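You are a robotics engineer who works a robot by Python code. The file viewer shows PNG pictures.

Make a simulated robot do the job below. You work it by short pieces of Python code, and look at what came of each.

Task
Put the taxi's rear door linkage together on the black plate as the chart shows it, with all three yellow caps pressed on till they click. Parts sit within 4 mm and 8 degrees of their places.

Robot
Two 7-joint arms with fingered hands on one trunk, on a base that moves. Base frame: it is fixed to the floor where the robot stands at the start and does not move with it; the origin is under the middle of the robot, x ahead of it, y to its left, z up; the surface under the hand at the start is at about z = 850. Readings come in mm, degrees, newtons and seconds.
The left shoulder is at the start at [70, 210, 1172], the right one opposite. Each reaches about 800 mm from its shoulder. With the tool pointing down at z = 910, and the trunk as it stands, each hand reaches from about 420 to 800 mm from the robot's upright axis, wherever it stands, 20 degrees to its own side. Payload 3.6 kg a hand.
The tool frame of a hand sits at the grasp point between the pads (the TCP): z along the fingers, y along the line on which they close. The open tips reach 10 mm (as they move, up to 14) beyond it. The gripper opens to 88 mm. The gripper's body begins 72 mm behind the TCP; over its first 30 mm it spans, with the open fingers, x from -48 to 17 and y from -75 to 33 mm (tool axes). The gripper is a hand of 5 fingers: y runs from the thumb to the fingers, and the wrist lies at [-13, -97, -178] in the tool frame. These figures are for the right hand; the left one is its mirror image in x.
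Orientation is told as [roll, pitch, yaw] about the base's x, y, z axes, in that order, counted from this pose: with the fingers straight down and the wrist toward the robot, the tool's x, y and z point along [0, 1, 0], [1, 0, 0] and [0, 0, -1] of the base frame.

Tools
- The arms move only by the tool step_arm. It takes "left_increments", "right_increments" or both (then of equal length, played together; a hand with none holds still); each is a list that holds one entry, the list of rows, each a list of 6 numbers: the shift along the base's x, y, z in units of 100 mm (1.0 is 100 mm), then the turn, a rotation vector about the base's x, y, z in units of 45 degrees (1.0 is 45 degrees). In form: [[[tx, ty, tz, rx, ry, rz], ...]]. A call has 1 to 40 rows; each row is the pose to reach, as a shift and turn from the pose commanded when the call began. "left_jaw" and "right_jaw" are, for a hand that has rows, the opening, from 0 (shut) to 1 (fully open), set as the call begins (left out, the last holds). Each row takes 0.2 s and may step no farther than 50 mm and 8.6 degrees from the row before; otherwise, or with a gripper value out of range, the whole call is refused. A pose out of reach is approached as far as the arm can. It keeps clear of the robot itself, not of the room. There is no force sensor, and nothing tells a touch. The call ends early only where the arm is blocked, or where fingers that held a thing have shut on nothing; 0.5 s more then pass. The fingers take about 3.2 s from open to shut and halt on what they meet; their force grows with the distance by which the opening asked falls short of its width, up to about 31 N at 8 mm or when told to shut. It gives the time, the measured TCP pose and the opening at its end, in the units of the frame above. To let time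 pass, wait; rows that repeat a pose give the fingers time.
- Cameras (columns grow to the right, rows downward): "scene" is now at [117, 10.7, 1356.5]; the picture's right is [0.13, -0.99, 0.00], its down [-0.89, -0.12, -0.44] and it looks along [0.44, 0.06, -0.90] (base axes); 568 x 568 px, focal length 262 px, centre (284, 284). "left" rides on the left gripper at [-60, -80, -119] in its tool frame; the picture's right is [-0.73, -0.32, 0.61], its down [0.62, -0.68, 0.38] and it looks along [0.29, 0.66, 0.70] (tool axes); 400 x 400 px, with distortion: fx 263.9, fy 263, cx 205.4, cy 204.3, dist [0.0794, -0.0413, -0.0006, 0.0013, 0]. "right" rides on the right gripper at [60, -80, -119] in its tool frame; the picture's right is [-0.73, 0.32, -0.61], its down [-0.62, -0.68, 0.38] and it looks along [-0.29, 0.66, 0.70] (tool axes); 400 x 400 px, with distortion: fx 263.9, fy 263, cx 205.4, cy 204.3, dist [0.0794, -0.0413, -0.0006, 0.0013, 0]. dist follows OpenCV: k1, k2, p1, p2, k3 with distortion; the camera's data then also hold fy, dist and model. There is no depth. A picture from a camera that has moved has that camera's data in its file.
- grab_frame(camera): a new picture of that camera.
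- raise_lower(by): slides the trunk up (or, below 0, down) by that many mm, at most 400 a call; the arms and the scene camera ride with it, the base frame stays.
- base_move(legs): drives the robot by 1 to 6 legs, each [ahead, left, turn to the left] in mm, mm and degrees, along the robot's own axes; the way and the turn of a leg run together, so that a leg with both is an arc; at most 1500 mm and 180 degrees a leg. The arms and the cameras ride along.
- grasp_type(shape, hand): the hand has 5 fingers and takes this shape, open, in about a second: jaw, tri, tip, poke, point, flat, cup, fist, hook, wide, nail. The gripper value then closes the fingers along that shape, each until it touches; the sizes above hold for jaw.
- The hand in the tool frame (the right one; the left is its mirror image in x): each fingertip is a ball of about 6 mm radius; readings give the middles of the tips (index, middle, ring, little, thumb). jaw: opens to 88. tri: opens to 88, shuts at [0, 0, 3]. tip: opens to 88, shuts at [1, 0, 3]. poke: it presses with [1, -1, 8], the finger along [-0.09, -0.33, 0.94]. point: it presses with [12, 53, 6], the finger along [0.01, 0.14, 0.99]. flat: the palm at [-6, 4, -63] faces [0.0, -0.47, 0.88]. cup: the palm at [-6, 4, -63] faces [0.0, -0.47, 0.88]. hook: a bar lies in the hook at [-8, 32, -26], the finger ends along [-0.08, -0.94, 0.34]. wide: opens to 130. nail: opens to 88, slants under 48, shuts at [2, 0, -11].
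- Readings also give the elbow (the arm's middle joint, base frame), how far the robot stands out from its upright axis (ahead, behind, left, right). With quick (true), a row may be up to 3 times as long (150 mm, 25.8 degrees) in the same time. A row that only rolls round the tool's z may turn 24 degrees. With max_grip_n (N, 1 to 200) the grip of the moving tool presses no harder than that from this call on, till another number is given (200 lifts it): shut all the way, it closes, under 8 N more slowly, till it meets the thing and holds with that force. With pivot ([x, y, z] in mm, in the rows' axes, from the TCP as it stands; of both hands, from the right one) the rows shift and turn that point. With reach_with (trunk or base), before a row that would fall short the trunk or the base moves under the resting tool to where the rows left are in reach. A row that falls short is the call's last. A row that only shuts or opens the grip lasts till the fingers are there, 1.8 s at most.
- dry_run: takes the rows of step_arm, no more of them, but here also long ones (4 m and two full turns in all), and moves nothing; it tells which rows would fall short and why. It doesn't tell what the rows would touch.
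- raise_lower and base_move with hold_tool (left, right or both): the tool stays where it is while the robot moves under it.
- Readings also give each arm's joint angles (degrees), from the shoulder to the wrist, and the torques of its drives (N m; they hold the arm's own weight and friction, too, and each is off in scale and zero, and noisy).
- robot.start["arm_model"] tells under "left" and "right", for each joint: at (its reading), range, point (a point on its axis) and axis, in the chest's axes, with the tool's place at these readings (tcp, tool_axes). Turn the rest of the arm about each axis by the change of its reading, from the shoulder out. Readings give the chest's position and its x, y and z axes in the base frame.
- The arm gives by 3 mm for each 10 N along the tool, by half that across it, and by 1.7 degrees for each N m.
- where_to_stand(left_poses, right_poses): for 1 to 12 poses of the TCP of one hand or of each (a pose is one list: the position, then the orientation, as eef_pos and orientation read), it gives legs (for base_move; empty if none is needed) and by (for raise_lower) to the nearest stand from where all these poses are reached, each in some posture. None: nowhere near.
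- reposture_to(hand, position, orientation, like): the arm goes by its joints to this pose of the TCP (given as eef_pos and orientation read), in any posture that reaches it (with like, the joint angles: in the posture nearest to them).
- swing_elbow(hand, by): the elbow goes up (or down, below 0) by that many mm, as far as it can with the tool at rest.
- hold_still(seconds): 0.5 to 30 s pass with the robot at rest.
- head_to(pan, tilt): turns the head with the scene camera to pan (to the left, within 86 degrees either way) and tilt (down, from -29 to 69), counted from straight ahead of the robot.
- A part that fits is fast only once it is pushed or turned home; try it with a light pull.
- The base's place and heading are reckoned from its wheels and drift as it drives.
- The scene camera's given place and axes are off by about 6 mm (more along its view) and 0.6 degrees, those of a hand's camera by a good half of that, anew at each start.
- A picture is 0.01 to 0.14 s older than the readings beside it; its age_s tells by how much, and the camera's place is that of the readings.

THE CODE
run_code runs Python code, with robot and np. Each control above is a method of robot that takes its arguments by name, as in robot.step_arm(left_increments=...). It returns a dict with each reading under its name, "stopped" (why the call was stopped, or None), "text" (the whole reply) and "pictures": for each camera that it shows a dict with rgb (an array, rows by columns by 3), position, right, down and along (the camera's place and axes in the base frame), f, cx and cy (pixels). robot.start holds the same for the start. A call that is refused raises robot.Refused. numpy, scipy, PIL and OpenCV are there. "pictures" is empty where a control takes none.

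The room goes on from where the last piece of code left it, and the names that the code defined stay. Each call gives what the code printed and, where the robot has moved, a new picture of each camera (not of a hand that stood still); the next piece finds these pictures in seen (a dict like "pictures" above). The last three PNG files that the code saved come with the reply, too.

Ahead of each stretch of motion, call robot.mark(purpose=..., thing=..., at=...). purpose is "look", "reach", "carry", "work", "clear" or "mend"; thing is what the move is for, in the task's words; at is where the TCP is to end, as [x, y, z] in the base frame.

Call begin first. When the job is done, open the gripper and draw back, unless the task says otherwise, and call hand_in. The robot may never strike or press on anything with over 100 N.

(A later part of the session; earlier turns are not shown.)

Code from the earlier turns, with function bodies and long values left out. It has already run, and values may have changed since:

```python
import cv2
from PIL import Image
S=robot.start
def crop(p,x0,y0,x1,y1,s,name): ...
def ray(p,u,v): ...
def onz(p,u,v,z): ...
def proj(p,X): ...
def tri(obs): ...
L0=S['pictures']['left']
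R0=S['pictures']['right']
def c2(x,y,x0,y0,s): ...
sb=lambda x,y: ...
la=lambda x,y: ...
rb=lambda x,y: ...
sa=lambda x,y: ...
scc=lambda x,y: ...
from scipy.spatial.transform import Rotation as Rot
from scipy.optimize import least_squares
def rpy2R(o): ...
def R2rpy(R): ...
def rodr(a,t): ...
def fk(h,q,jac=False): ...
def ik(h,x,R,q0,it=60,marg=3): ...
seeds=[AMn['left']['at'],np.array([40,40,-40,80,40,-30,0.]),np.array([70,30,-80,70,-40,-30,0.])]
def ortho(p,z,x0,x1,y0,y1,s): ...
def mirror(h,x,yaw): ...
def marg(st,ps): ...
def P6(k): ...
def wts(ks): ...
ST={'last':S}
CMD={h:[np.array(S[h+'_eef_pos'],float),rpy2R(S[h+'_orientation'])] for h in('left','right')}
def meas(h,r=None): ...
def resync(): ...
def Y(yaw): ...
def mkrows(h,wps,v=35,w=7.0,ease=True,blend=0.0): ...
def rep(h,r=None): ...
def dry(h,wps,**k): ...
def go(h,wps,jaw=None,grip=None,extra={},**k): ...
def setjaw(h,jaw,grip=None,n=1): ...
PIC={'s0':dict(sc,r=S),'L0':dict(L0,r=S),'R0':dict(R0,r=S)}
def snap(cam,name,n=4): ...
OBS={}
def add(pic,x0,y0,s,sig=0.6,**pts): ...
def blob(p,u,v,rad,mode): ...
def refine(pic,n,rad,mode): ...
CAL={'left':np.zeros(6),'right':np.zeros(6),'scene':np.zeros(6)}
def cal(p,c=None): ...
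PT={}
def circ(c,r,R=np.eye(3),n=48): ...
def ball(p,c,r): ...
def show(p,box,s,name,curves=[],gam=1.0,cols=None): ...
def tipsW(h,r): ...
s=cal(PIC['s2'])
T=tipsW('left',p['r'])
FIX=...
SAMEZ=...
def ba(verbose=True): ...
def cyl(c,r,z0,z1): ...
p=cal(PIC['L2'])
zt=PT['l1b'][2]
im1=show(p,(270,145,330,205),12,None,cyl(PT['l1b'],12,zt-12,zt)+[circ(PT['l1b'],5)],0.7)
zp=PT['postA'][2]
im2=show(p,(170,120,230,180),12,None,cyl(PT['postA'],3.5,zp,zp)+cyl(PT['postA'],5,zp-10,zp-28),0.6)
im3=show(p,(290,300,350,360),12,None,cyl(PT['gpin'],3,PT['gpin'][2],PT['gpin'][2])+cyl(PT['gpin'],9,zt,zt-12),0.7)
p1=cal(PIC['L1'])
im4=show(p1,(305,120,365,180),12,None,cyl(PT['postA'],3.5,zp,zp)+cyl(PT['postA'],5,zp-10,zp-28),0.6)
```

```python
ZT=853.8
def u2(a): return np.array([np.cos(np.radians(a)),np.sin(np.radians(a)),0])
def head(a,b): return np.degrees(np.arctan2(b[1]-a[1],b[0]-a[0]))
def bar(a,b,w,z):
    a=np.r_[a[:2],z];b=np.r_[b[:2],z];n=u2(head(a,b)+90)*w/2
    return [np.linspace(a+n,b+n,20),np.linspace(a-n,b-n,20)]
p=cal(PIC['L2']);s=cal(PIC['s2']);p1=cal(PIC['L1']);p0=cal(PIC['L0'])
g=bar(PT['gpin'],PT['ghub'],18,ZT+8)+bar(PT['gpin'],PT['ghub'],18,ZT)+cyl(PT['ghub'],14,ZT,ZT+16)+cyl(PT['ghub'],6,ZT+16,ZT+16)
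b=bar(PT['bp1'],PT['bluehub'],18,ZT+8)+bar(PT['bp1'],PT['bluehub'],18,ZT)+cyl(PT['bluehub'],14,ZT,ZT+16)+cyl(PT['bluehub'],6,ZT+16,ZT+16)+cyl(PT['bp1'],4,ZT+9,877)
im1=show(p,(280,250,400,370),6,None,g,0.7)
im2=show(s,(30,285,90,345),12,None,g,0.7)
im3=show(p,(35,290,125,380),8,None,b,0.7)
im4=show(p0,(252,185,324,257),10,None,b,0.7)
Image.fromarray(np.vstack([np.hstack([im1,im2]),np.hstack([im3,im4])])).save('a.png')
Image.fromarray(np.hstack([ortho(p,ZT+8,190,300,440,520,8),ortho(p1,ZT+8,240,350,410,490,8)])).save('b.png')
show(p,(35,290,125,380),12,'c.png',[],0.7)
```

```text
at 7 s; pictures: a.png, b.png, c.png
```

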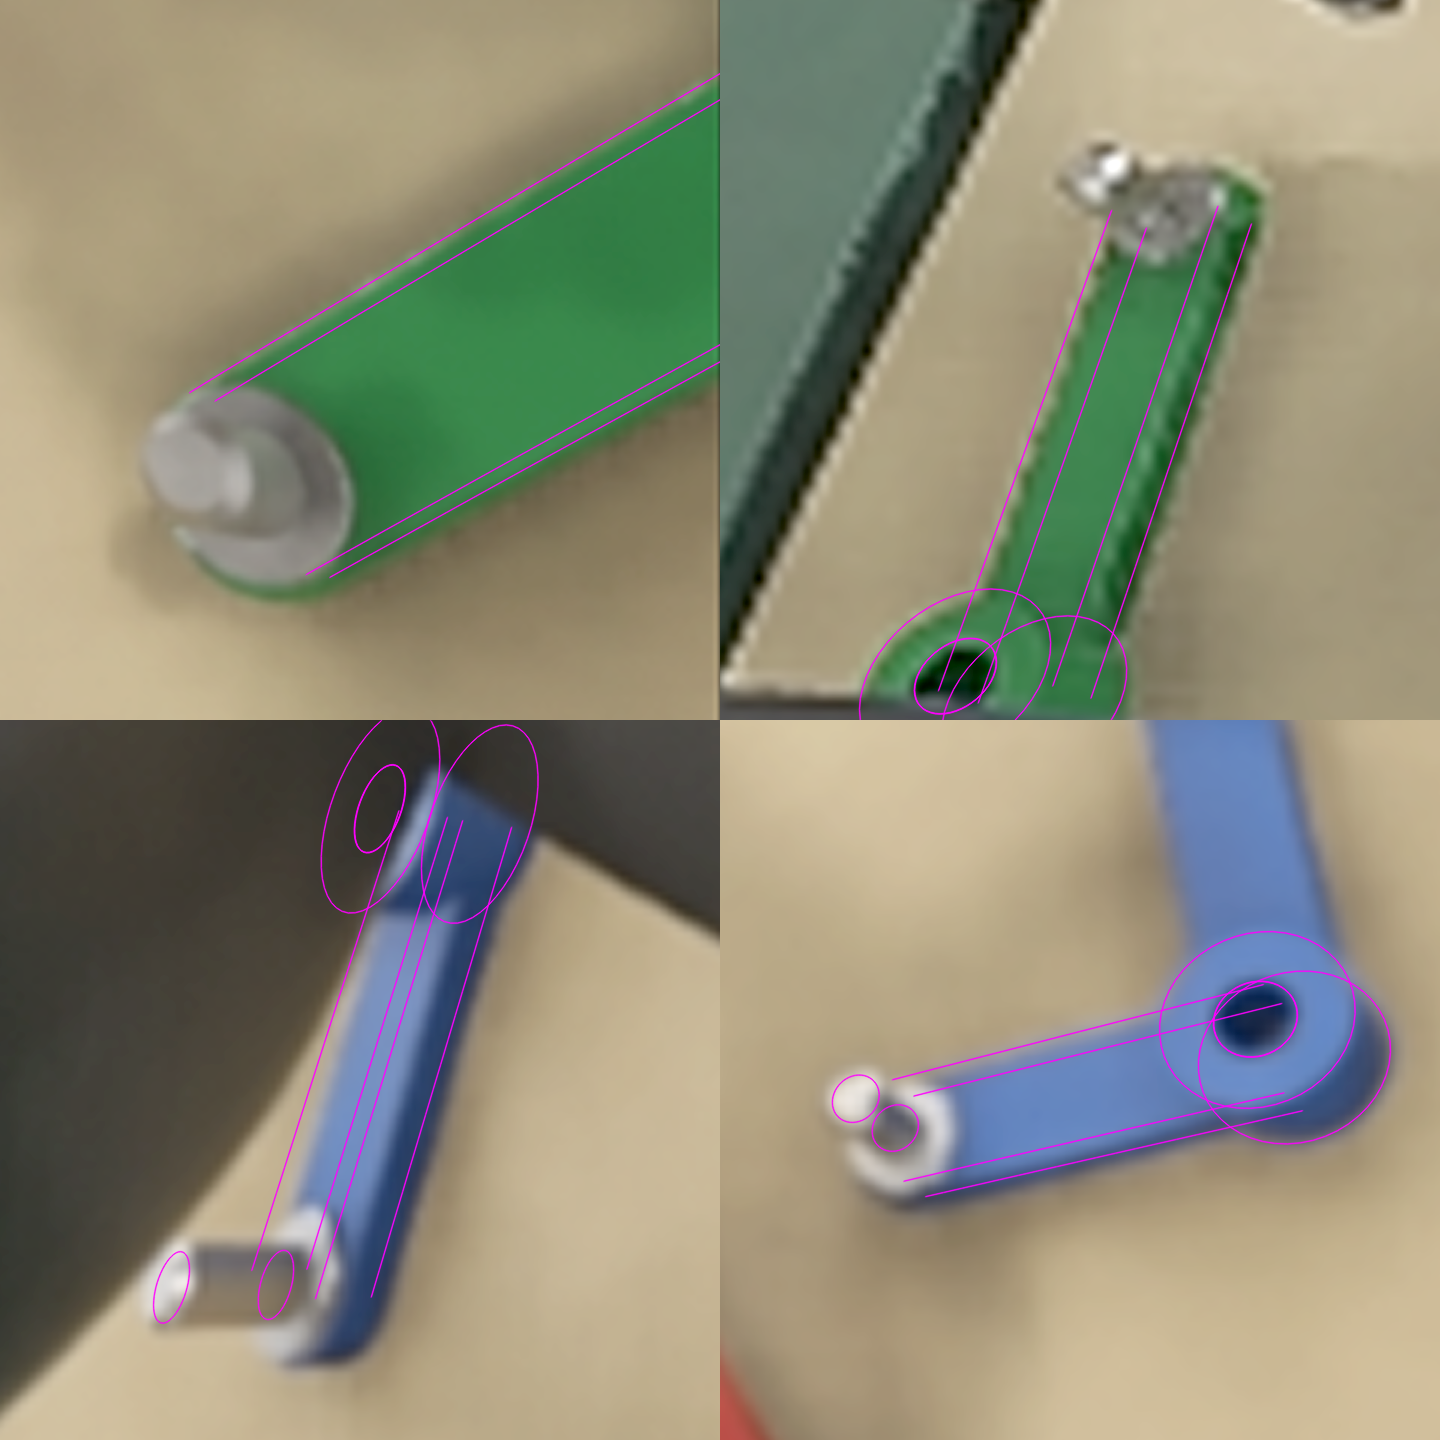

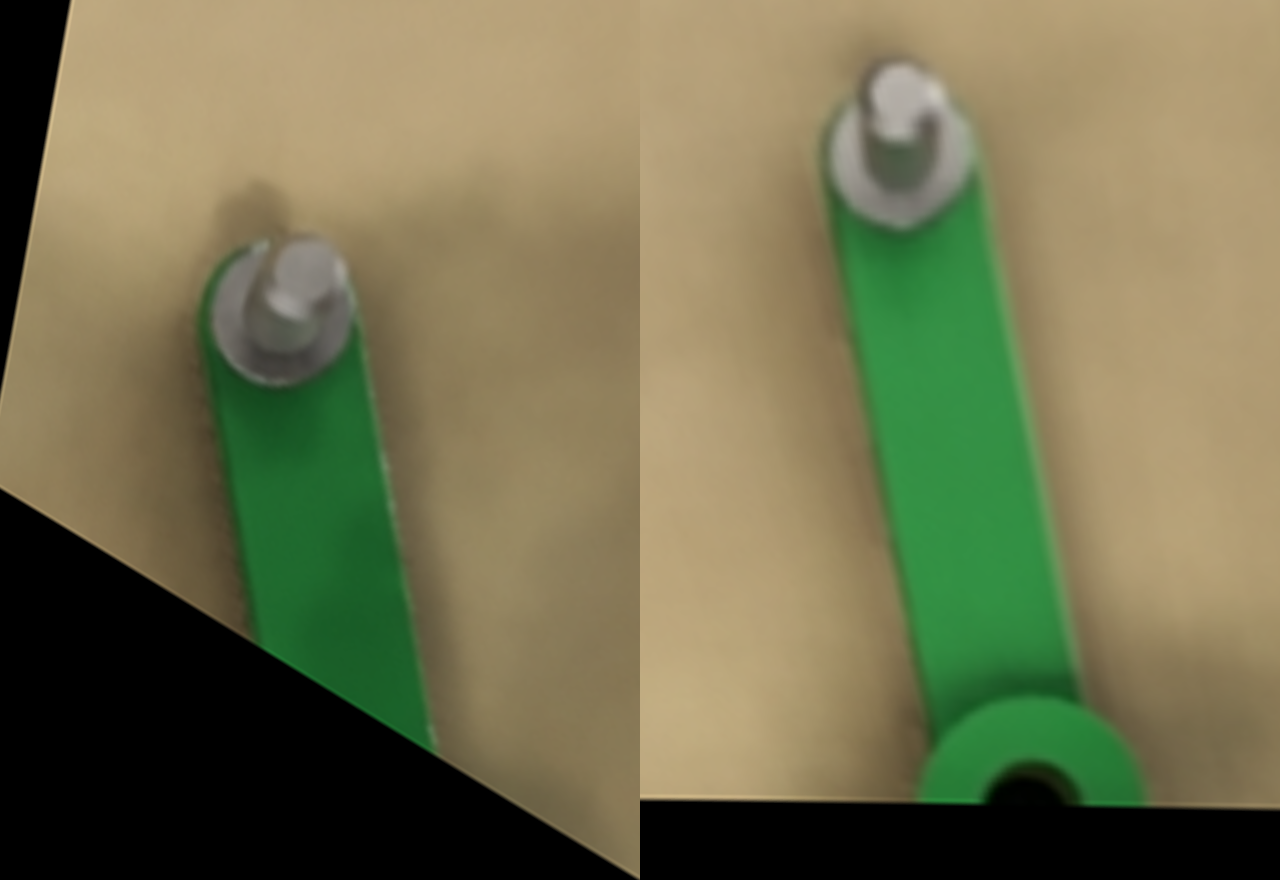

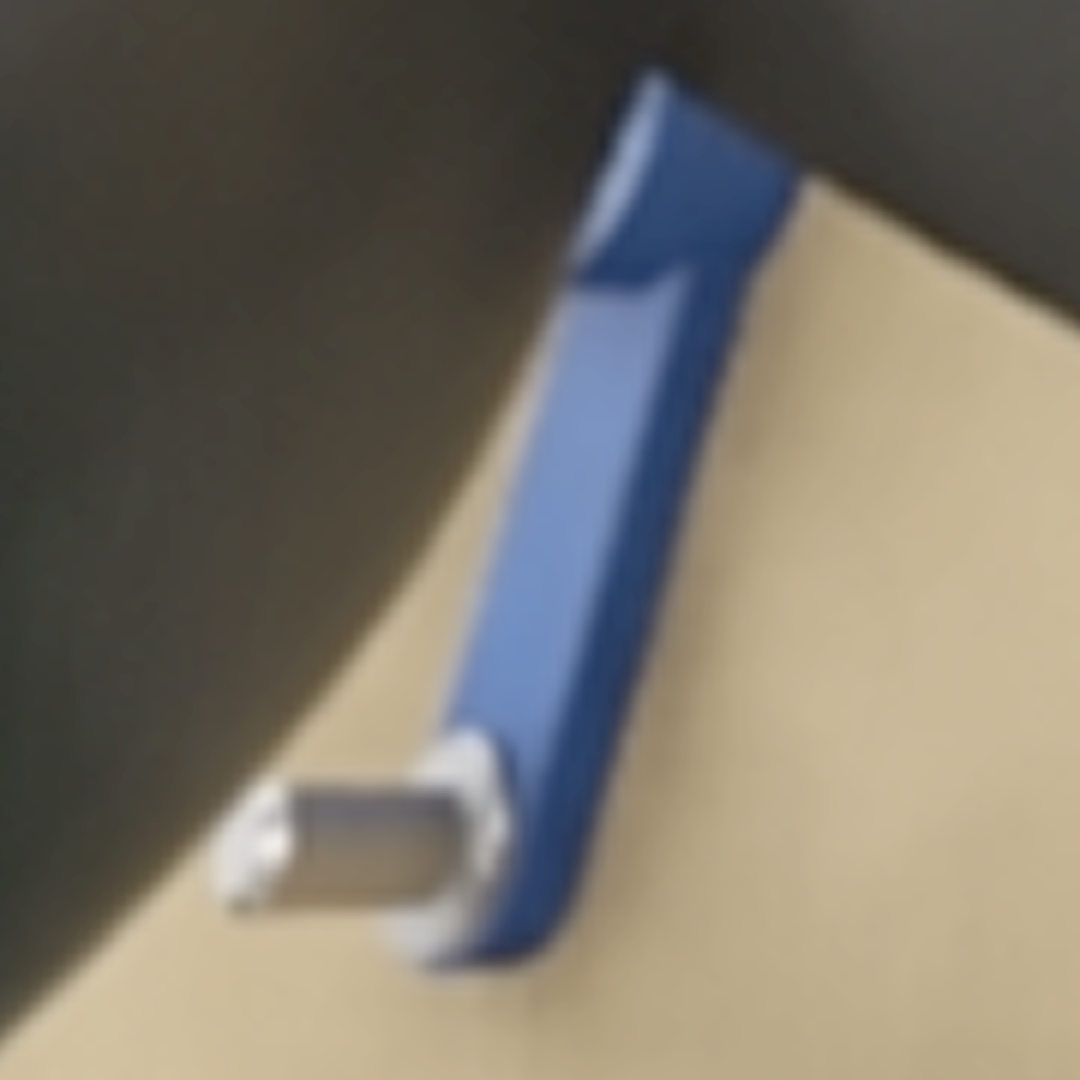

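```python
ZT=853.4
PH=head(PT['postB'],PT['postA'])-90;print('plate heading',PH,head(PT['boltFR'],PT['boltFL'])-90,head(PT['boltNL'],PT['boltFL']))
seeds=[np.array(ST['last']['left_joint angles'])]+seeds
yaws=list(range(-150,61,15));print(' '*14,' '.join('%4d'%y for y in yaws))
for n,a,b,d in(('green',PT['ghub'],PT['postC'],85),('blue',PT['bluehub'],PT['postB'],-150),('red',PT['redhub'],PT['postA'],3)):
    for cz in(1172,1280,1340,1390):
        print('%-5s'%n,cz,'P  ',' '.join('%4d'%marg((3,3,0,cz),('left',a[0],a[1],868,y)) for y in yaws))
        print('%-5s'%n,cz,'  T',' '.join('%4d'%min(marg((3,3,0,cz),('left',b[0],b[1],z,y+d)) for z in(875,925)) for y in yaws))
dry('left',[([179,470,905],-80),([179,470,868],-80)])
```

```text
plate heading 5.419214521378294 5.36343650654014 5.548529065881678
               -150 -135 -120 -105  -90  -75  -60  -45  -30  -15    0   15   30   45   60
green 1172 P      9   10   13   16   15   20   20   15   20   15   12    7    3    0    0
green 1172   T    3    0    0    0    0    0    0    0    0    0    0    0    0    0    0
green 1280 P     11   17   18   24   22   20   42   39   27   30   17   21   17   14   12
green 1280   T    0    0    4    7    4    0    0    0    0    0    0    0    0    0    0
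green 1340 P     15   19   22   22    9   41   46   42   30   27   14   18   21   19   16
green 1340   T   10    7    9   10    9    4    0    0    0    0    0    0    0    0    0
green 1390 P     12   15   17   20   26   24   45   43   30   18   12   18   23   23   17
green 1390   T   19   16   15   14   12    7    0    0    0    0    0    0    0    0    0
blue  1172 P      0    0    0    0    8   18   25   36   43   41   36   24   12    7    5
blue  1172   T    0    0    0    7    8    8    7    3    5   10   15   16   18   16   10
blue  1280 P      0    0    0    5   11   19   32   45   57   53   48   35   23   12    4
blue  1280   T    0    0    0    5    6    6    5    4    9   15   20   18   23   25   20
blue  1340 P      0    0    0    0   11   18   32   45   56   54   53   40   28   18    8
blue  1340   T    0    0    0    4    6    6    5    4    7   16   15   20   26   33   28
blue  1390 P      0    0    0    0    0    0   29   42   48   20   55   43   32   20   15
blue  1390   T    0    0    0    4    6    6    6    4    7   16   15   22   29   37   36
red   1172 P      0    0    0    0    0    0    0    0   20   33   40   37   29   19   10
red   1172   T    0    0    7   15   12    7    3    0    0    0    0    0    0    0    0
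red   1280 P      0    0    0    0    0    0    0    0    0    0   33   42   45   34   24
red   1280   T   10   15   18   25   21   17   13    8    4    0    0    0    0    0    0
red   1340 P      0    0    0    0    0    0    0    0    0    0    0    0   22   20    0
red   1340   T   12   18   23   33   30   26   22   18   14   11    9    8    5    4    3
red   1390 P      0    0    0    0    0    0    0    0    0    0    0    0    0    0    0
red   1390   T   12   18   27   37   38   34   28   24   23   20   18   17   13    9    6
7 rows: every row is in reach
left fingertips at the last pose, as now bent (base frame): [[176.0, 439.0, 866.0], [190.0, 441.0, 866.0], [197.0, 478.0, 915.0], [207.0, 481.0, 920.0], [172.0, 498.0, 867.0]]
at 7 s; pictures: scene
```

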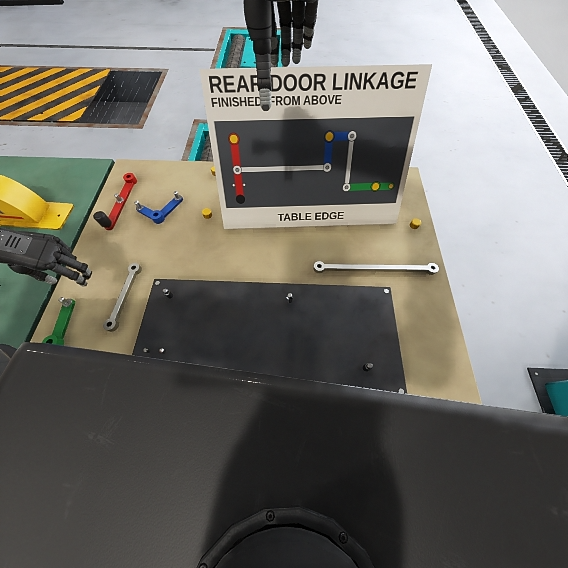

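```python
dry('left',[([179.5,470,900],-100),([179.5,470,867],-100)])
robot.mark(purpose='reach',thing='green lever',at=[179.5,470,867])
r=go('left',[([179.5,470,900],-100)])
p=snap('left','L3');s=snap('scene','s3')
p=cal(p)
show(p,(0,0,400,400),3,'a.png',cyl(PT['ghub'],14,ZT,ZT+16.5))
```

```text
7 rows: every row is in reach
left fingertips at the last pose, as now bent (base frame): [[166.0, 441.0, 865.0], [180.0, 439.0, 865.0], [200.0, 471.0, 914.0], [210.0, 470.0, 919.0], [183.0, 498.0, 866.0]]
t 8.3 stopped None | left [177.4 468.  903.9] [ -0.2  -0.4 -99.9] cmd [179.5 470.  900. ] [   0.    0. -100.] w 45.6
   q [  52.   118.9  -87.7  111.2  133.4  -72.6 -126.3] tq [-0.24, 7.6, 3.89, -1.28, 0.3, -0.15, 0.08] elb [ -25.3  492.5 1245.3] chest [   2.3    2.9 1171.2]
at 8 s; pictures: scene, left, a.png
```

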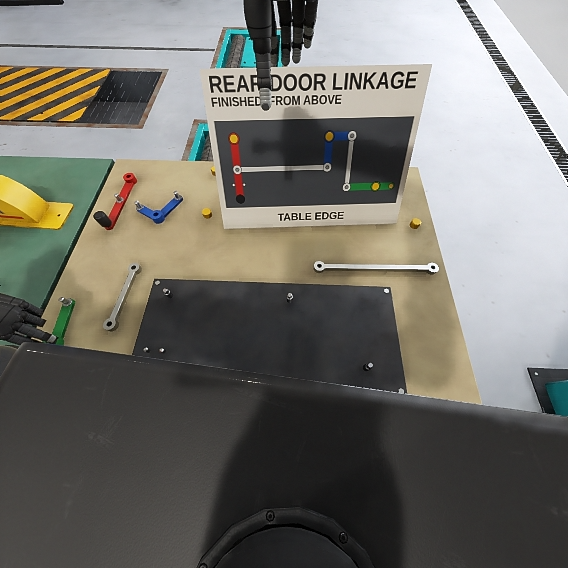

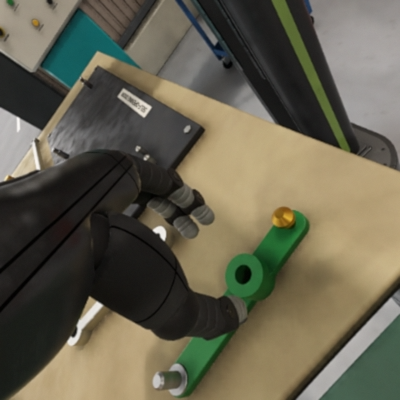

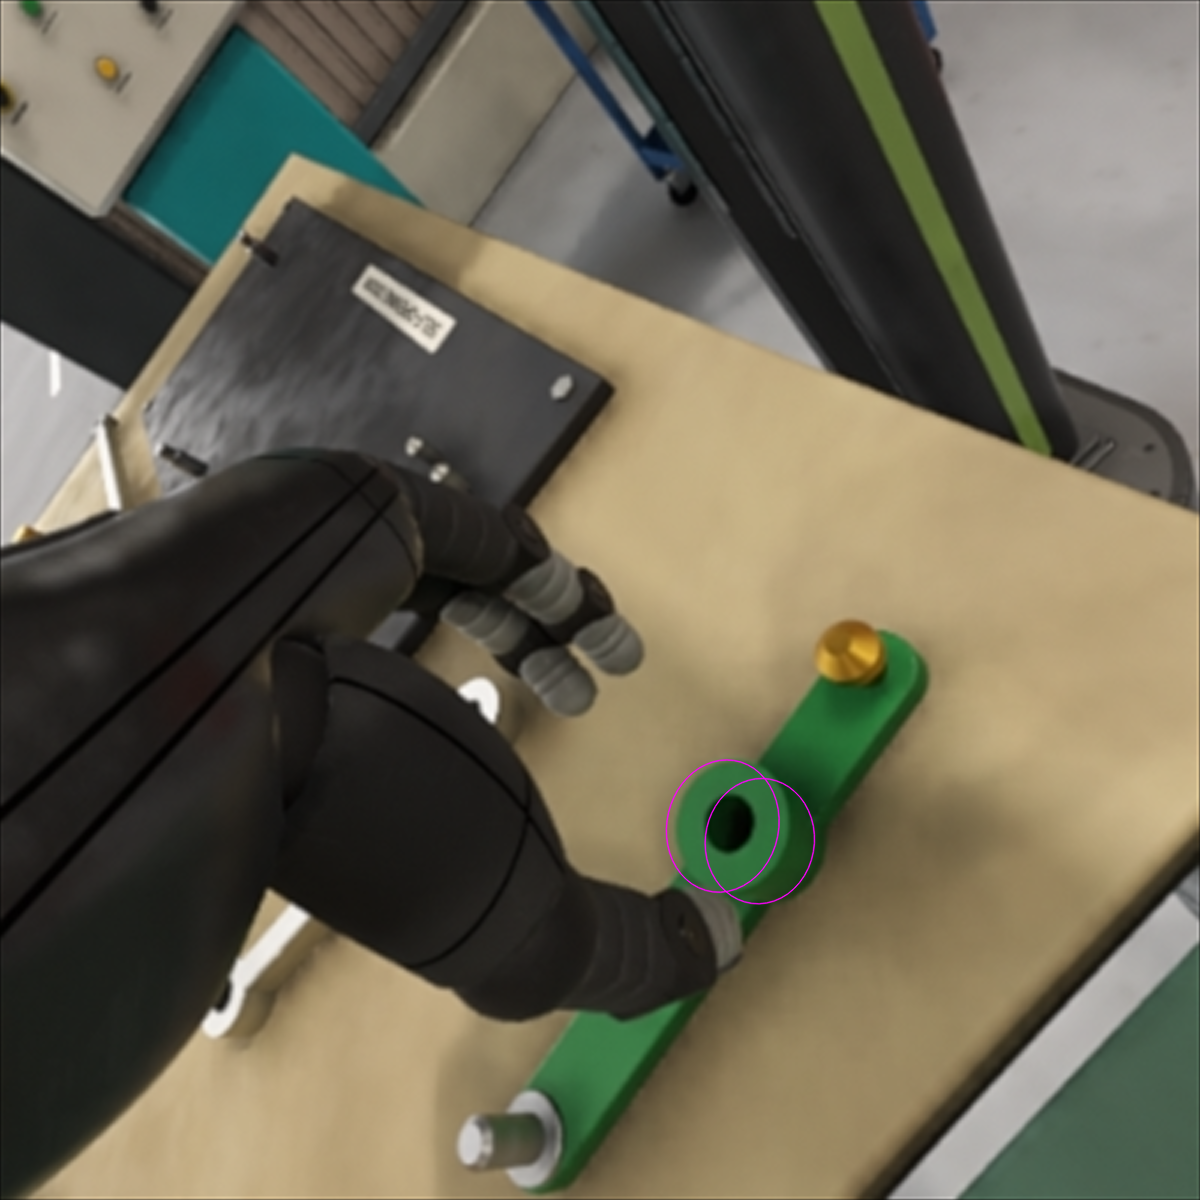

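```python
print(PIC['L3']['position'],seen['left']['position'])
p=snap('left','L3');print(p['position'])
def camR(p):
    R=np.stack([p['right'],p['down'],p['along']],1);U,_,Vt=np.linalg.svd(R);return U@Vt
for k in('L0','L1','L2','L3'):
    q=PIC[k];x,R=meas('left',q['r']);print(k,R.T@(q['position']-x),np.round(np.degrees(Rot.from_matrix(R.T@camR(q)).as_rotvec()),2).tolist())
add('L3',0,0,3,ghub=(729,824),gpin=(469,1142),boltNL=(562,386),st2=(413,445),st1=(438,472),postC=(244,240),postB=(163,451),plNL=(611,387),plNR=(294,197))
add('L2',260,10,6,plNL=(745,155))
OBS[('s2','ghub')]=OBS[('s2','ghub')][:2]+(1.5,)
OBS[('L3','postC')]=OBS[('L3','postC')][:2]+(1.0,);OBS[('L3','postB')]=OBS[('L3','postB')][:2]+(1.0,)
print(refine('L3','ghub',15,'d'),refine('L3','boltNL',8,'b'))
ba()
p=cal(PIC['L3'])
g=bar(PT['gpin'],PT['ghub'],20,ZT+6)+bar(PT['gpin'],PT['ghub'],20,ZT)+cyl(PT['ghub'],14,ZT,PT['ghub'][2])+[circ(PT['ghub'],6)]+cyl(PT['gpin'],4.5,ZT+7,PT['gpin'][2]-1)
show(p,(140,195,320,400),6,'a.png',g,0.7)
print('edge',onz(p,*c2(295,154,0,0,3),ZT),onz(p,*c2(1195,511,0,0,3),ZT))
```

```text
[ 132.   558.1 1020.6] [ 132.   558.1 1020.6]
[ 132.   558.1 1020.6]
L0 [ -59.8  -79.6 -118.2] [-39.22, -45.68, -136.03]
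L1 [ -60.9  -79.4 -117. ] [-39.39, -45.62, -136.09]
L2 [ -61.8  -79.7 -118.8] [-39.44, -45.66, -136.09]
L3 [ -60.6  -80.1 -117.1] [-39.48, -45.65, -136.15]
('L3', 'ghub', np.float64(0.16), np.float64(-0.28), np.float64(17.8), np.True_) ('L3', 'boltNL', np.float64(-0.38), np.float64(0.16), np.float64(6.4), np.True_)
left [-0.81, -1.53, 2.12, 0.09, 0.09, -0.0] [0.44, 0.53, 0.65, 0.12, 0.1, 0.12]
right [-0.18, 1.51, 1.39, -0.27, 0.01, 0.09] [1.68, 1.51, 1.19, 0.21, 0.2, 0.16]
scene [-1.86, -0.87, -5.96, 0.05, -0.16, -0.03] [2.06, 1.85, 1.85, 0.16, 0.17, 0.15]
L0 rms 0.21 [0.04, -0.0, -0.03, -0.01, 0.01, -0.02] []
L1 rms 0.22 [0.01, 0.0, -0.04, 0.01, 0.01, 0.01] []
L2 rms 0.29 [-0.03, 0.19, 0.12, -0.05, 0.02, 0.03] [('plNL', [0.5, 1.2])]
L3 rms 1.02 [-0.03, -0.21, -0.03, 0.07, -0.03, -0.02] [('postC', [-0.9, -1.0]), ('plNL', [-2.4, -3.0])]
R0 rms 0.19 [-0.0, 0.01, 0.01, -0.01, 0.0, 0.0] []
s0 rms 0.20 [-0.01, -0.01, -0.01, 0.0, -0.0, 0.0] []
s2 rms 0.45 [0.0, 0.01, 0.0, -0.0, -0.0, -0.0] [('ghub', [-0.9, 1.2])]
bluehub [503.4 378.3 870.2] [1.  0.8 1.3]
boltFL [328.1 313.7 864.8] [0.6 0.6 0.8]
boltFR [ 372.6 -167.9  864.8] [1.9 2.1 0.8]
boltNL [133.7 295.5 864.7] [0.7 1.1 0.8]
bp1 [528.4 432.5 877.8] [1.2 0.8 0.9]
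bp2 [572.5 348.3 877.8] [1.5 1.1 1. ]
cap1 [531.  261.4 864.9] [1.5 1.1 1.5]
cap2 [ 567.8 -244.4  864.9] [2.6 2.9 1.5]
cap3 [679.  278.  864.9] [2.  1.4 1.5]
ghub [177.3 471.1 870.2] [0.5 0.8 1.3]
gpin [261.4 484.6 878.1] [0.5 0.4 0.9]
gpin0 [331.5 457.3 877.7] [0.6 0.5 1. ]
knob [464.1 488.  894.4] [1.7 1.8 3. ]
l1a [357.2 379.2 864. ] [0.5 0.5 0.7]
l1b [228.  377.2 863.9] [0.4 0.6 0.7]
l2a [415.6 -24.8 864. ] [1.5 1.6 0.7]
l2b [ 444.  -271.6  863.9] [2.2 2.6 0.7]
plFL [338.2 325.4 859.4] [0.9 0.9 1.3]
plFR [ 384.9 -179.   859.3] [2.1 2.5 1.3]
plNL [121.2 304.7 859.1] [1.1 1.9 1.3]
plNR [ 169.1 -204.8  859.3] [2.4 8.7 1.3]
postA [303.4 277.9 887.9] [0.7 0.9 0.8]
postB [326.5  30.2 887.8] [1.4 1.8 0.9]
postC [ 211.4 -126.2  887.8] [1.9 2.2 0.9]
redhub [618.4 494.7 870.2] [1.4 1.1 1.3]
redpin [544.5 491.7 877.9] [1.4 1.2 1. ]
st1 [188.  282.4 873.6] [0.7 1.1 0.9]
st2 [190.8 252.9 873.6] [0.8 1.2 0.9]
edge [ 145.4 -312.5  853.4] [ 70.8 483.3 853.4]
at 8 s; pictures: a.png
```

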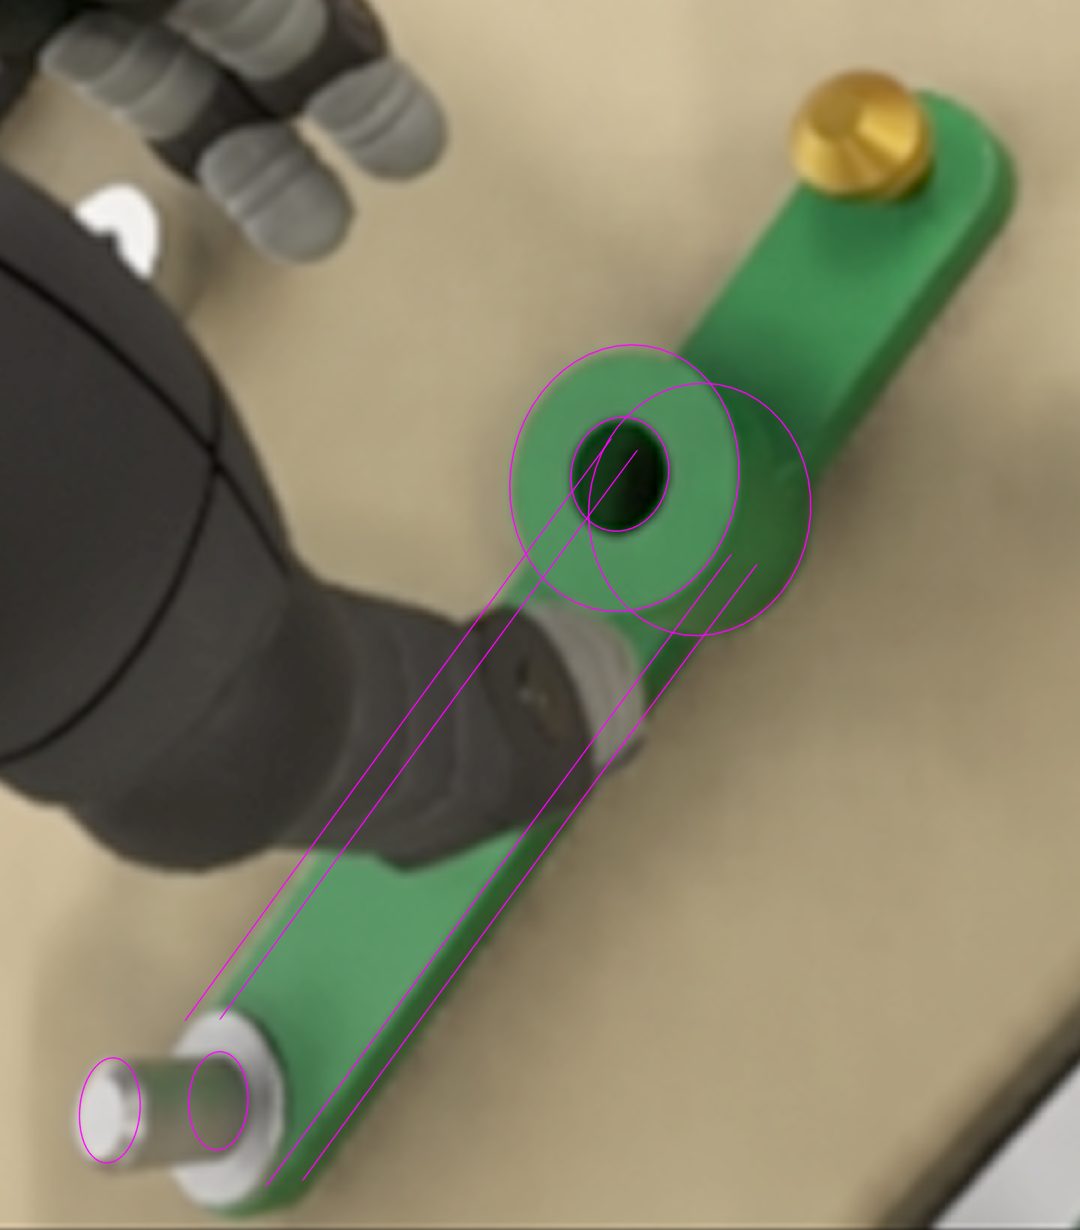

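```python
del OBS[('L3','plNL')],OBS[('L2','plNL')]
Mx=np.diag([-1,1,1.])
xl,Rl=meas('left',S);xr,Rr=meas('right',S)
a=Rl.T@camR(L0);b=Mx@Rr.T@camR(R0)@Mx
print(Rl.T@(L0['position']-xl),Rr.T@(R0['position']-xr),np.degrees(Rot.from_matrix(a@b.T).as_rotvec()).round(2).tolist())
Rm=Rot.from_matrix([a,b]+[meas('left',PIC[k]['r'])[1].T@camR(PIC[k]) for k in('L1','L2','L3')]).mean(weights=[2,2,1,1,1]).as_matrix()
MNT={'left':(np.array([-60,-79.8,-118.7]),Rm),'right':(np.array([60,-79.8,-118.7]),Mx@Rm@Mx)}
def tcp(p):
    t,Rm=MNT[p['cam']];R=camR(p)@Rm.T;return p['position']-R@t,R
def now(h):
    return tcp(snap(h,'tmp',1))
def corr(h,x,R=None):
    # command that brings the settled tool to x,R
    xs,Rs=now(h)
    R=Rs if R is None else (Y(R) if np.isscalar(R) else R)
    return (CMD[h][0]+np.array(x)-xs,R@Rs.T@CMD[h][1])
x,R=now('left');print(x,R2rpy(R))
robot.mark(purpose='reach',thing='green lever',at=[177.6,471,867])
r=go('left',[corr('left',[177.7,471,867.0],-100)],v=15)
r=setjaw('left',0,grip=18)
```

```text
[ -59.8  -79.6 -118.2] [  60.9  -81.1 -117.8] [0.16, -0.08, 0.18]
[177.1 468.5 902.3] [ -0.2  -0.4 -99.8]
t 9.6 stopped None | left [177.4 471.  864.2] [  0.    0.2 -99.8] cmd [180.1 472.5 864.7] [   0.2    0.4 -100.2] w 45.6
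   q [  51.5  114.6  -92.8  108.4  132.3  -67.4 -128.9] tq [-0.1, 7.98, 3.46, -0.66, 0.17, -0.13, -0.06] elb [  -9.3  498.5 1231.5] chest [   2.5    3.  1171.2]
t 11.6 stopped None | left [177.5 470.9 864.4] [   0.     0.  -100.4] cmd [180.1 472.5 864.7] [   0.2    0.4 -100.2] w 20.4
   q [  51.5  114.5  -92.7  108.4  132.1  -67.7 -129.1] tq [0.21, 7.93, 3.58, -0.52, 0.33, -0.28, 0.0] elb [  -9.3  498.5 1231.5] chest [   2.6    3.1 1171.2]
   tips [[-7.7, 15.9, 2.9], [6.6, 14.8, 2.4], [20.5, -6.3, -50.8], [29.6, -6.5, -55.9], [0.5, -17.1, 2.1]]
at 12 s; pictures: scene, left
```

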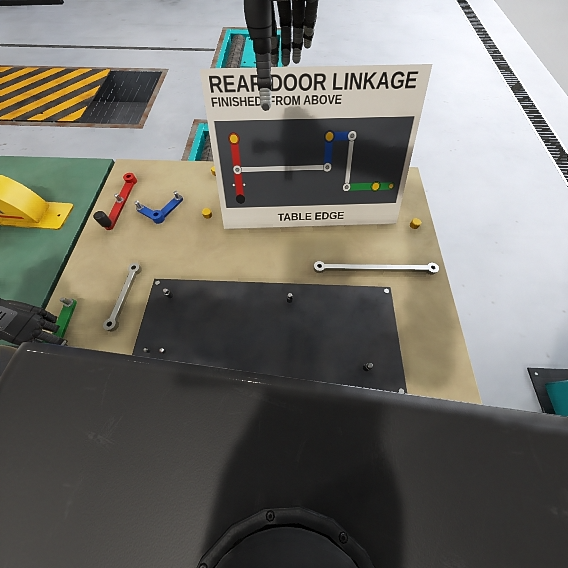

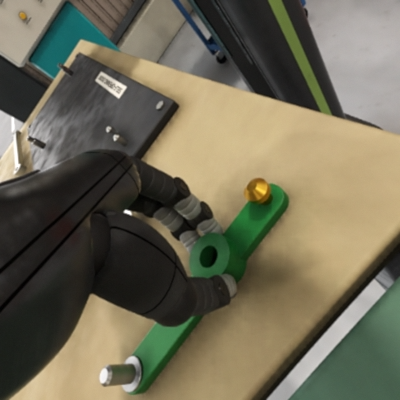

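```python
p=cal(snap('left','L4'));x,R=tcp(PIC['L4']);print(x,R2rpy(R))
T=np.array(ST['last']['left_fingertips'])@R.T+x
show(p,(90,170,300,400),6,'a.png',g+[ball(p,T[i],5.5) for i in(0,1,4)],0.7)
show(p,(165,205,255,325),10,'b.png',[],0.7)
```

```text
[176.1 471.4 864. ] [  -0.1    0.1 -100.4]
at 12 s; pictures: a.png, b.png
```

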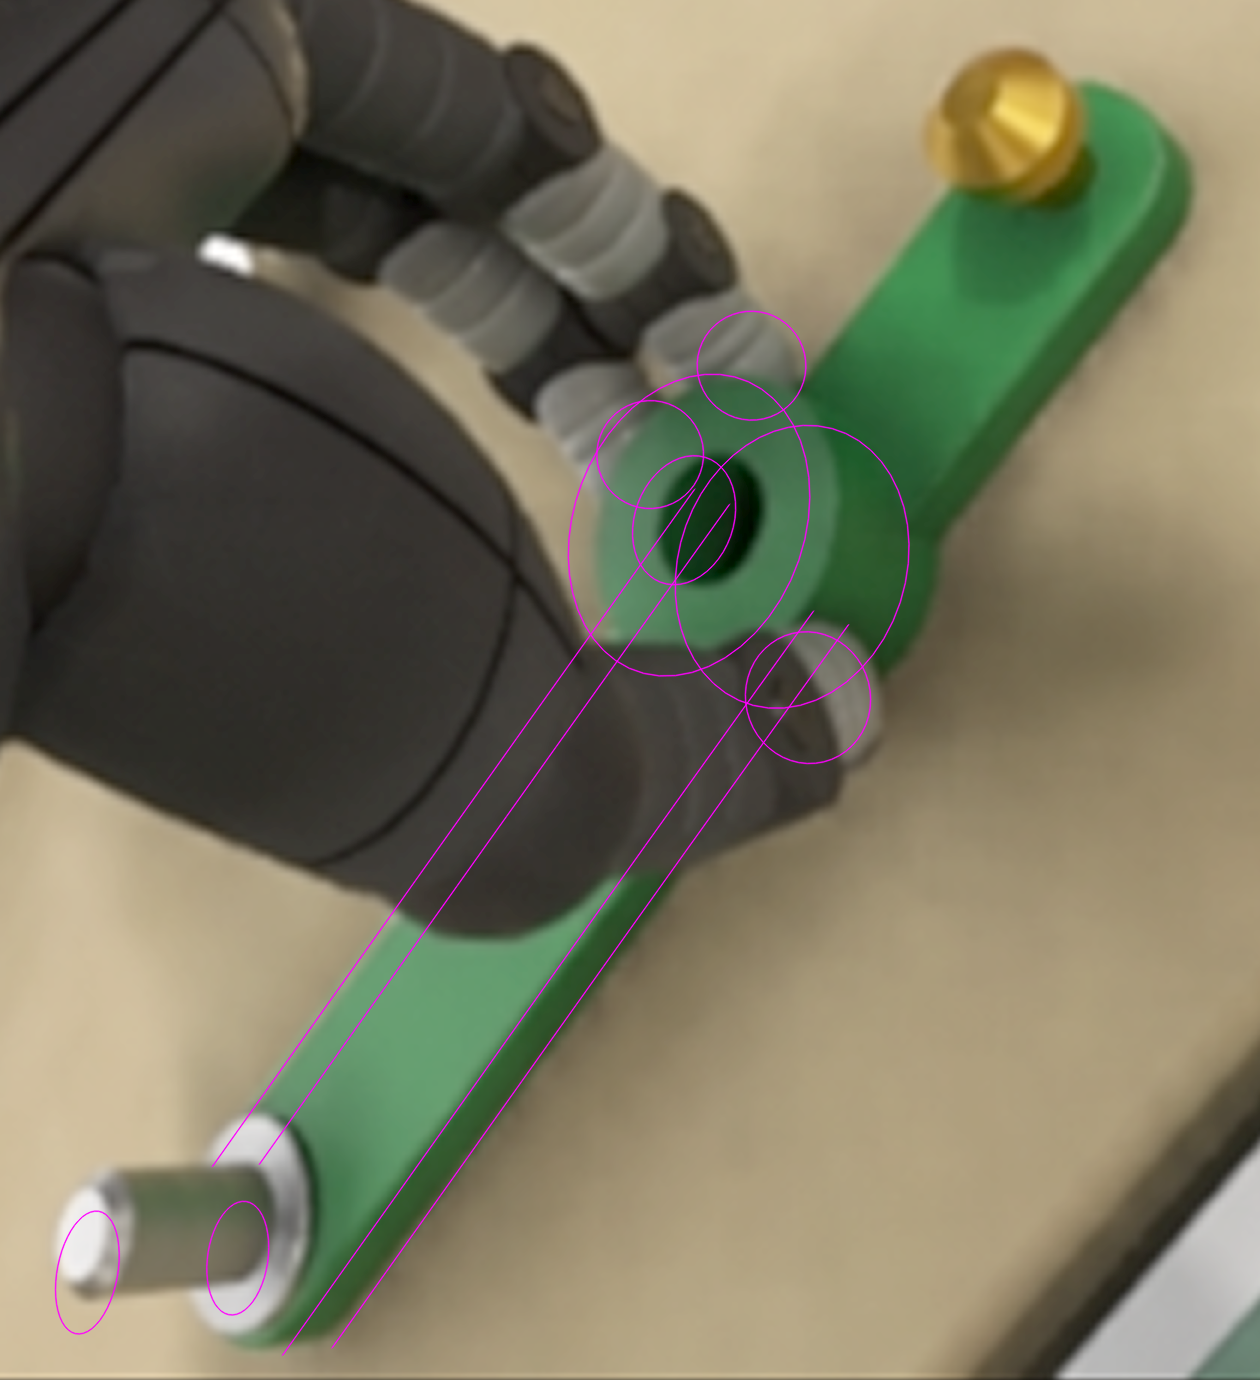

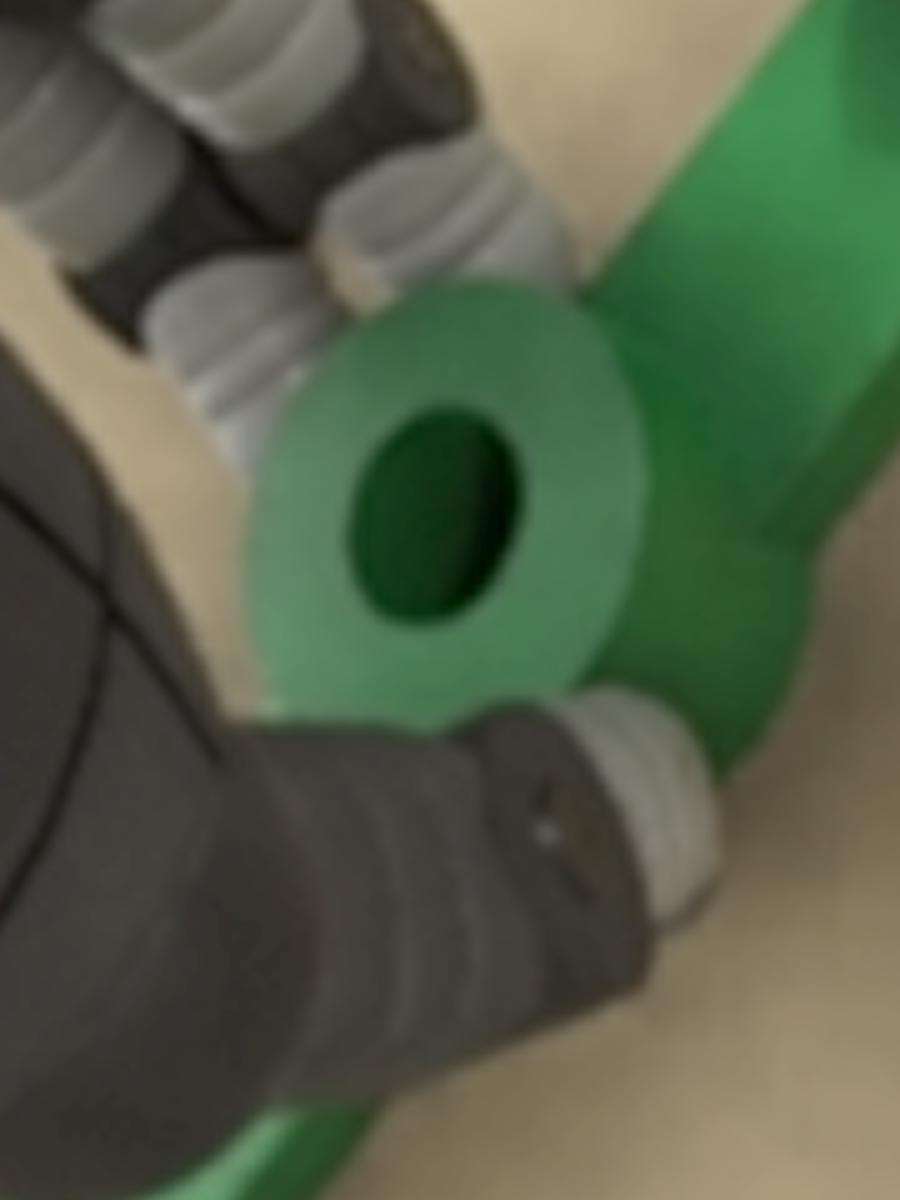

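```python
robot.mark(purpose='carry',thing='green lever',at=[211,-126,871])
def lift(by,**k):
    c0=np.array(ST['last']['chest position']);r=robot.raise_lower(by=by,**k);ST['last']=r
    for h in CMD:
        if k.get('hold_tool') not in (h,'both'): CMD[h][0]=CMD[h][0]+np.array(r['chest position'])-c0
    rep('left');return r
r=lift(215)
p=cal(snap('left','L5'));s=snap('scene','s5');x,R=tcp(PIC['L5']);print(x,R2rpy(R),r['left_fingertips'])
dry('left',[([280,200,1010],-70),([260,-30,965],-35),([211,-126,935],-14),([211,-126,871],-14)],blend=2,v=40)
```

```text
t 14.8 stopped None | left [ 178.9  471.4 1078. ] [  -0.1    0.  -100.4] cmd [ 179.7  472.  1080.9] [   0.2    0.4 -100.2] w 17.9
   q [  51.9  114.3  -93.1  108.2  131.9  -67.7 -129.1] tq [0.74, 8.91, 4.06, -0.31, 0.32, -0.33, 0.04] elb [ -10.5  502.  1447. ] chest [   2.2    2.6 1387.4]
[ 178.4  471.6 1078. ] [  -0.1    0.  -100.4] [[-7.0, 16.0, 2.9], [7.9, 14.3, 3.2], [21.2, -4.2, -55.7], [30.4, -5.6, -59.0], [-0.2, -16.7, 2.0]]
20 rows: every row is in reach
left fingertips at the last pose, as now bent (base frame): [[222.0, -138.0, 867.0], [224.0, -123.0, 867.0], [210.0, -106.0, 925.0], [211.0, -96.0, 929.0], [193.0, -123.0, 868.0]]
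at 15 s; pictures: scene, right, left
```

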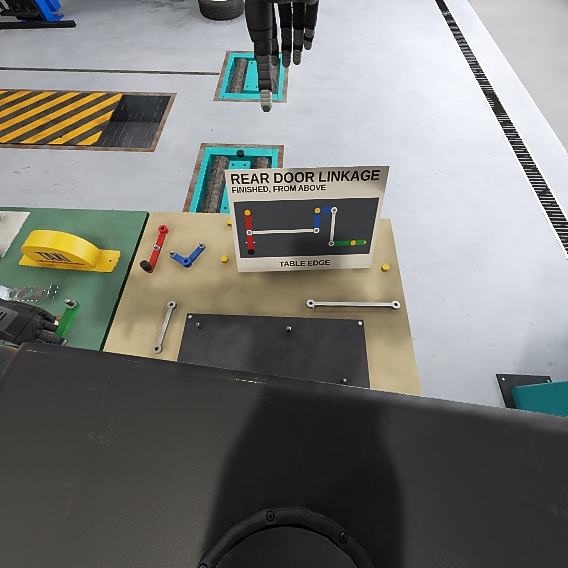

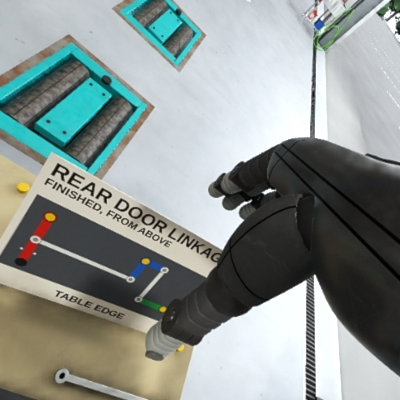

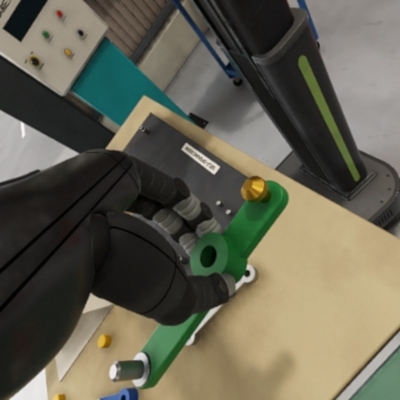

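```python
from scipy.ndimage import map_coordinates
def toolcam(p):
    # calibrated hand camera expressed in its tool frame
    t,Rm=MNT[p['cam']];q=dict(p);q['position']=t.copy();q['right'],q['down'],q['along']=Rm.T;return cal(q)
def lin(p): return np.asarray(p['rgb']).astype(float)
def edges(p,C,rng=2.5,thr=6,mask=None):
    uv=proj(p,C);t=np.gradient(uv,axis=0);t/=np.linalg.norm(t,axis=1)[:,None];n=np.stack([t[:,1],-t[:,0]],1)
    ss=np.arange(-rng-1,rng+1.01,0.125);im=lin(p)
    Q=uv[:,None,:]+ss[None,:,None]*n[:,None,:]
    if '_sp' not in p:
        from scipy.ndimage import spline_filter
        p['_sp']=[spline_filter(im[...,c],3) for c in range(3)]
    V=np.stack([map_coordinates(p['_sp'][c],[Q[...,1],Q[...,0]],order=3,prefilter=False,mode='nearest') for c in range(3)],-1)
    G=np.linalg.norm(V[:,16:]-V[:,:-16],axis=2)/2;s2=ss[8:-8]
    k=(G*np.exp(-0.5*(s2/(rng*1.5))**2)).argmax(1)
    for _ in range(6):
        i=np.arange(len(k));kp=np.minimum(k+1,len(s2)-1);km=np.maximum(k-1,0)
        k=np.where(G[i,kp]>G[i,k],kp,np.where(G[i,km]>G[i,k],km,k))
    H,W=im.shape[:2]
    ok=(G[np.arange(len(k)),k]>thr)&(k>0)&(k<len(s2)-1)&(uv.min(1)>3)&(uv.max(1)<W-4)
    if mask is not None: ok&=~mask[np.clip(uv[:,1].round().astype(int),0,H-1),np.clip(uv[:,0].round().astype(int),0,W-1)]
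    return uv+s2[k][:,None]*n,n,ok
def efit(views,model,x0,sig,rngs=(4,2.5,1.5,1.2),thr=6,xp=None):
    # views: [(cam,mask)], model(x,cam_index,cam)->list of curves
    x=np.array(x0,float);xp=x.copy() if xp is None else np.array(xp,float);sig=np.array(sig,float)
    for rg in rngs:
        E=[[edges(p,C,rg,thr,m) for C in model(x,i,p)] for i,(p,m) in enumerate(views)]
        def f(x):
            r=[]
            for i,(p,m) in enumerate(views):
                for C,(e,n,ok) in zip(model(x,i,p),E[i]): r.append((((proj(p,C)-e)*n).sum(1))[ok]/0.3)
            return np.r_[np.concatenate(r),(x-xp)/sig]
        o=least_squares(f,x,loss='cauchy' if rg<2 else 'soft_l1',f_scale=1.5);x=o.x
    res=o.fun[:-len(x)]*0.3
    sd=np.sqrt(np.diag(np.linalg.pinv(o.jac.T@o.jac)))
    print('fit',np.round(x,2).tolist(),'sd',np.round(sd,2).tolist(),'n',len(res),'med %.2f'%np.median(abs(res)))
    return x
def arc(c,r,a0,a1,n=24):
    a=np.radians(np.linspace(a0,a1,n));return np.array(c,float)+np.stack([r*np.cos(a),r*np.sin(a),0*a],1)
def polymask(pts,grow=3):
    m=np.zeros((400,400),np.uint8);cv2.fillPoly(m,[np.array(pts,np.int32)],1);return cv2.dilate(m,np.ones((2*grow+1,)*2,np.uint8))>0
DIM=dict(rh=6.0,ro=14.0,hh=17.0,w=10.0,t=6.0,rw=8.5,zw=7.0,rp=4.5,zp=25.0,rt=3.4)
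def pinc(c,cp,D):
    a=head(c,cp);n=u2(a+90)*D['rp'];c=np.r_[c[:2],0]
    return [arc(c+[0,0,D['zw']],D['rw'],a-130,a+130),circ(c+[0,0,D['zp']],D['rt'],n=16)]+[np.linspace(c+k*n+[0,0,D['zw']+3],c+k*n+[0,0,D['zp']-3],8) for k in(1,-1)]
def barc(ang,l0,l1,cp,D,n=24):
    d=u2(ang);m=u2(ang+90);out=[]
    for k in(1,-1):
        z=0 if k*(cp@m)>D['w'] else D['t']
        out.append(np.linspace(d*l0+k*m*D['w']+[0,0,z],d*l1+k*m*D['w']+[0,0,z],n))
    return out
def hubc(cp,D,arms):
    a=head([0,0],cp)
    return [circ([0,0,D['hh']],D['rh'],n=40),circ([0,0,D['hh']],D['ro'],n=48)]
LEV={'green':dict(arms=[(0,85.2,1),(180,45,0)]),'blue':dict(arms=[(0,75,1),(90,60,1)]),'red':dict(arms=[(0,75,1),(0,150,0)])}
def lever(name,t,R,p,D=None,arms=None):
    D=D or DIM;arms=arms or LEV[name]['arms'];cp=R.T@(p['position']-t)
    C=hubc(cp,D,arms)
    for ang,l,pin in arms:
        C+=barc(ang,20,l-3,cp,D)
        if pin:C+=pinc(u2(ang)*l,cp,D)
    return [c@R.T+t for c in C]
def Rz(a): return Rot.from_euler('z',a,degrees=True).as_matrix()
def Rxyz(a): return Rot.from_euler('xyz',a,degrees=True).as_matrix()
MOPEN=polymask([(0,183),(40,170),(88,150),(125,152),(175,170),(203,195),(216,218),(195,240),(172,245),(190,288),(243,296),(248,322),(208,340),(165,342),(92,297),(60,352),(0,400)])
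views=[(cal(PIC['L3']),MOPEN),(cal(PIC['L2']),MOPEN)]
keys=['rh','ro','hh','w','t','rw','zw','rp','zp','rt']
def mg(x,i,p): return lever('green',x[:3],Rz(x[3]),p,dict(zip(keys,x[5:])),[(0,x[4],1),(180,45,0)])
xg=efit(views,mg,[177.3,471.1,853.2,9.1,85.2]+[DIM[k] for k in keys],[3,3,1,2,2]+[1]*10,rngs=(2,1.5,1.2))
show(views[0][0],(140,195,320,400),6,'a.png',mg(xg,0,views[0][0]),0.7)
show(PIC['L5'],(90,170,300,400),6,'b.png',[],0.7)
```

```text
fit [178.4, 469.67, 849.65, 10.16, 84.81, 6.17, 14.04, 17.58, 9.87, 6.68, 9.07, 9.63, 4.59, 28.47, 3.49] sd [0.06, 0.08, 0.29, 0.04, 0.08, 0.04, 0.04, 0.2, 0.08, 0.35, 0.06, 0.27, 0.06, 0.25, 0.06] n 268 med 0.13
at 15 s; pictures: a.png, b.png
```

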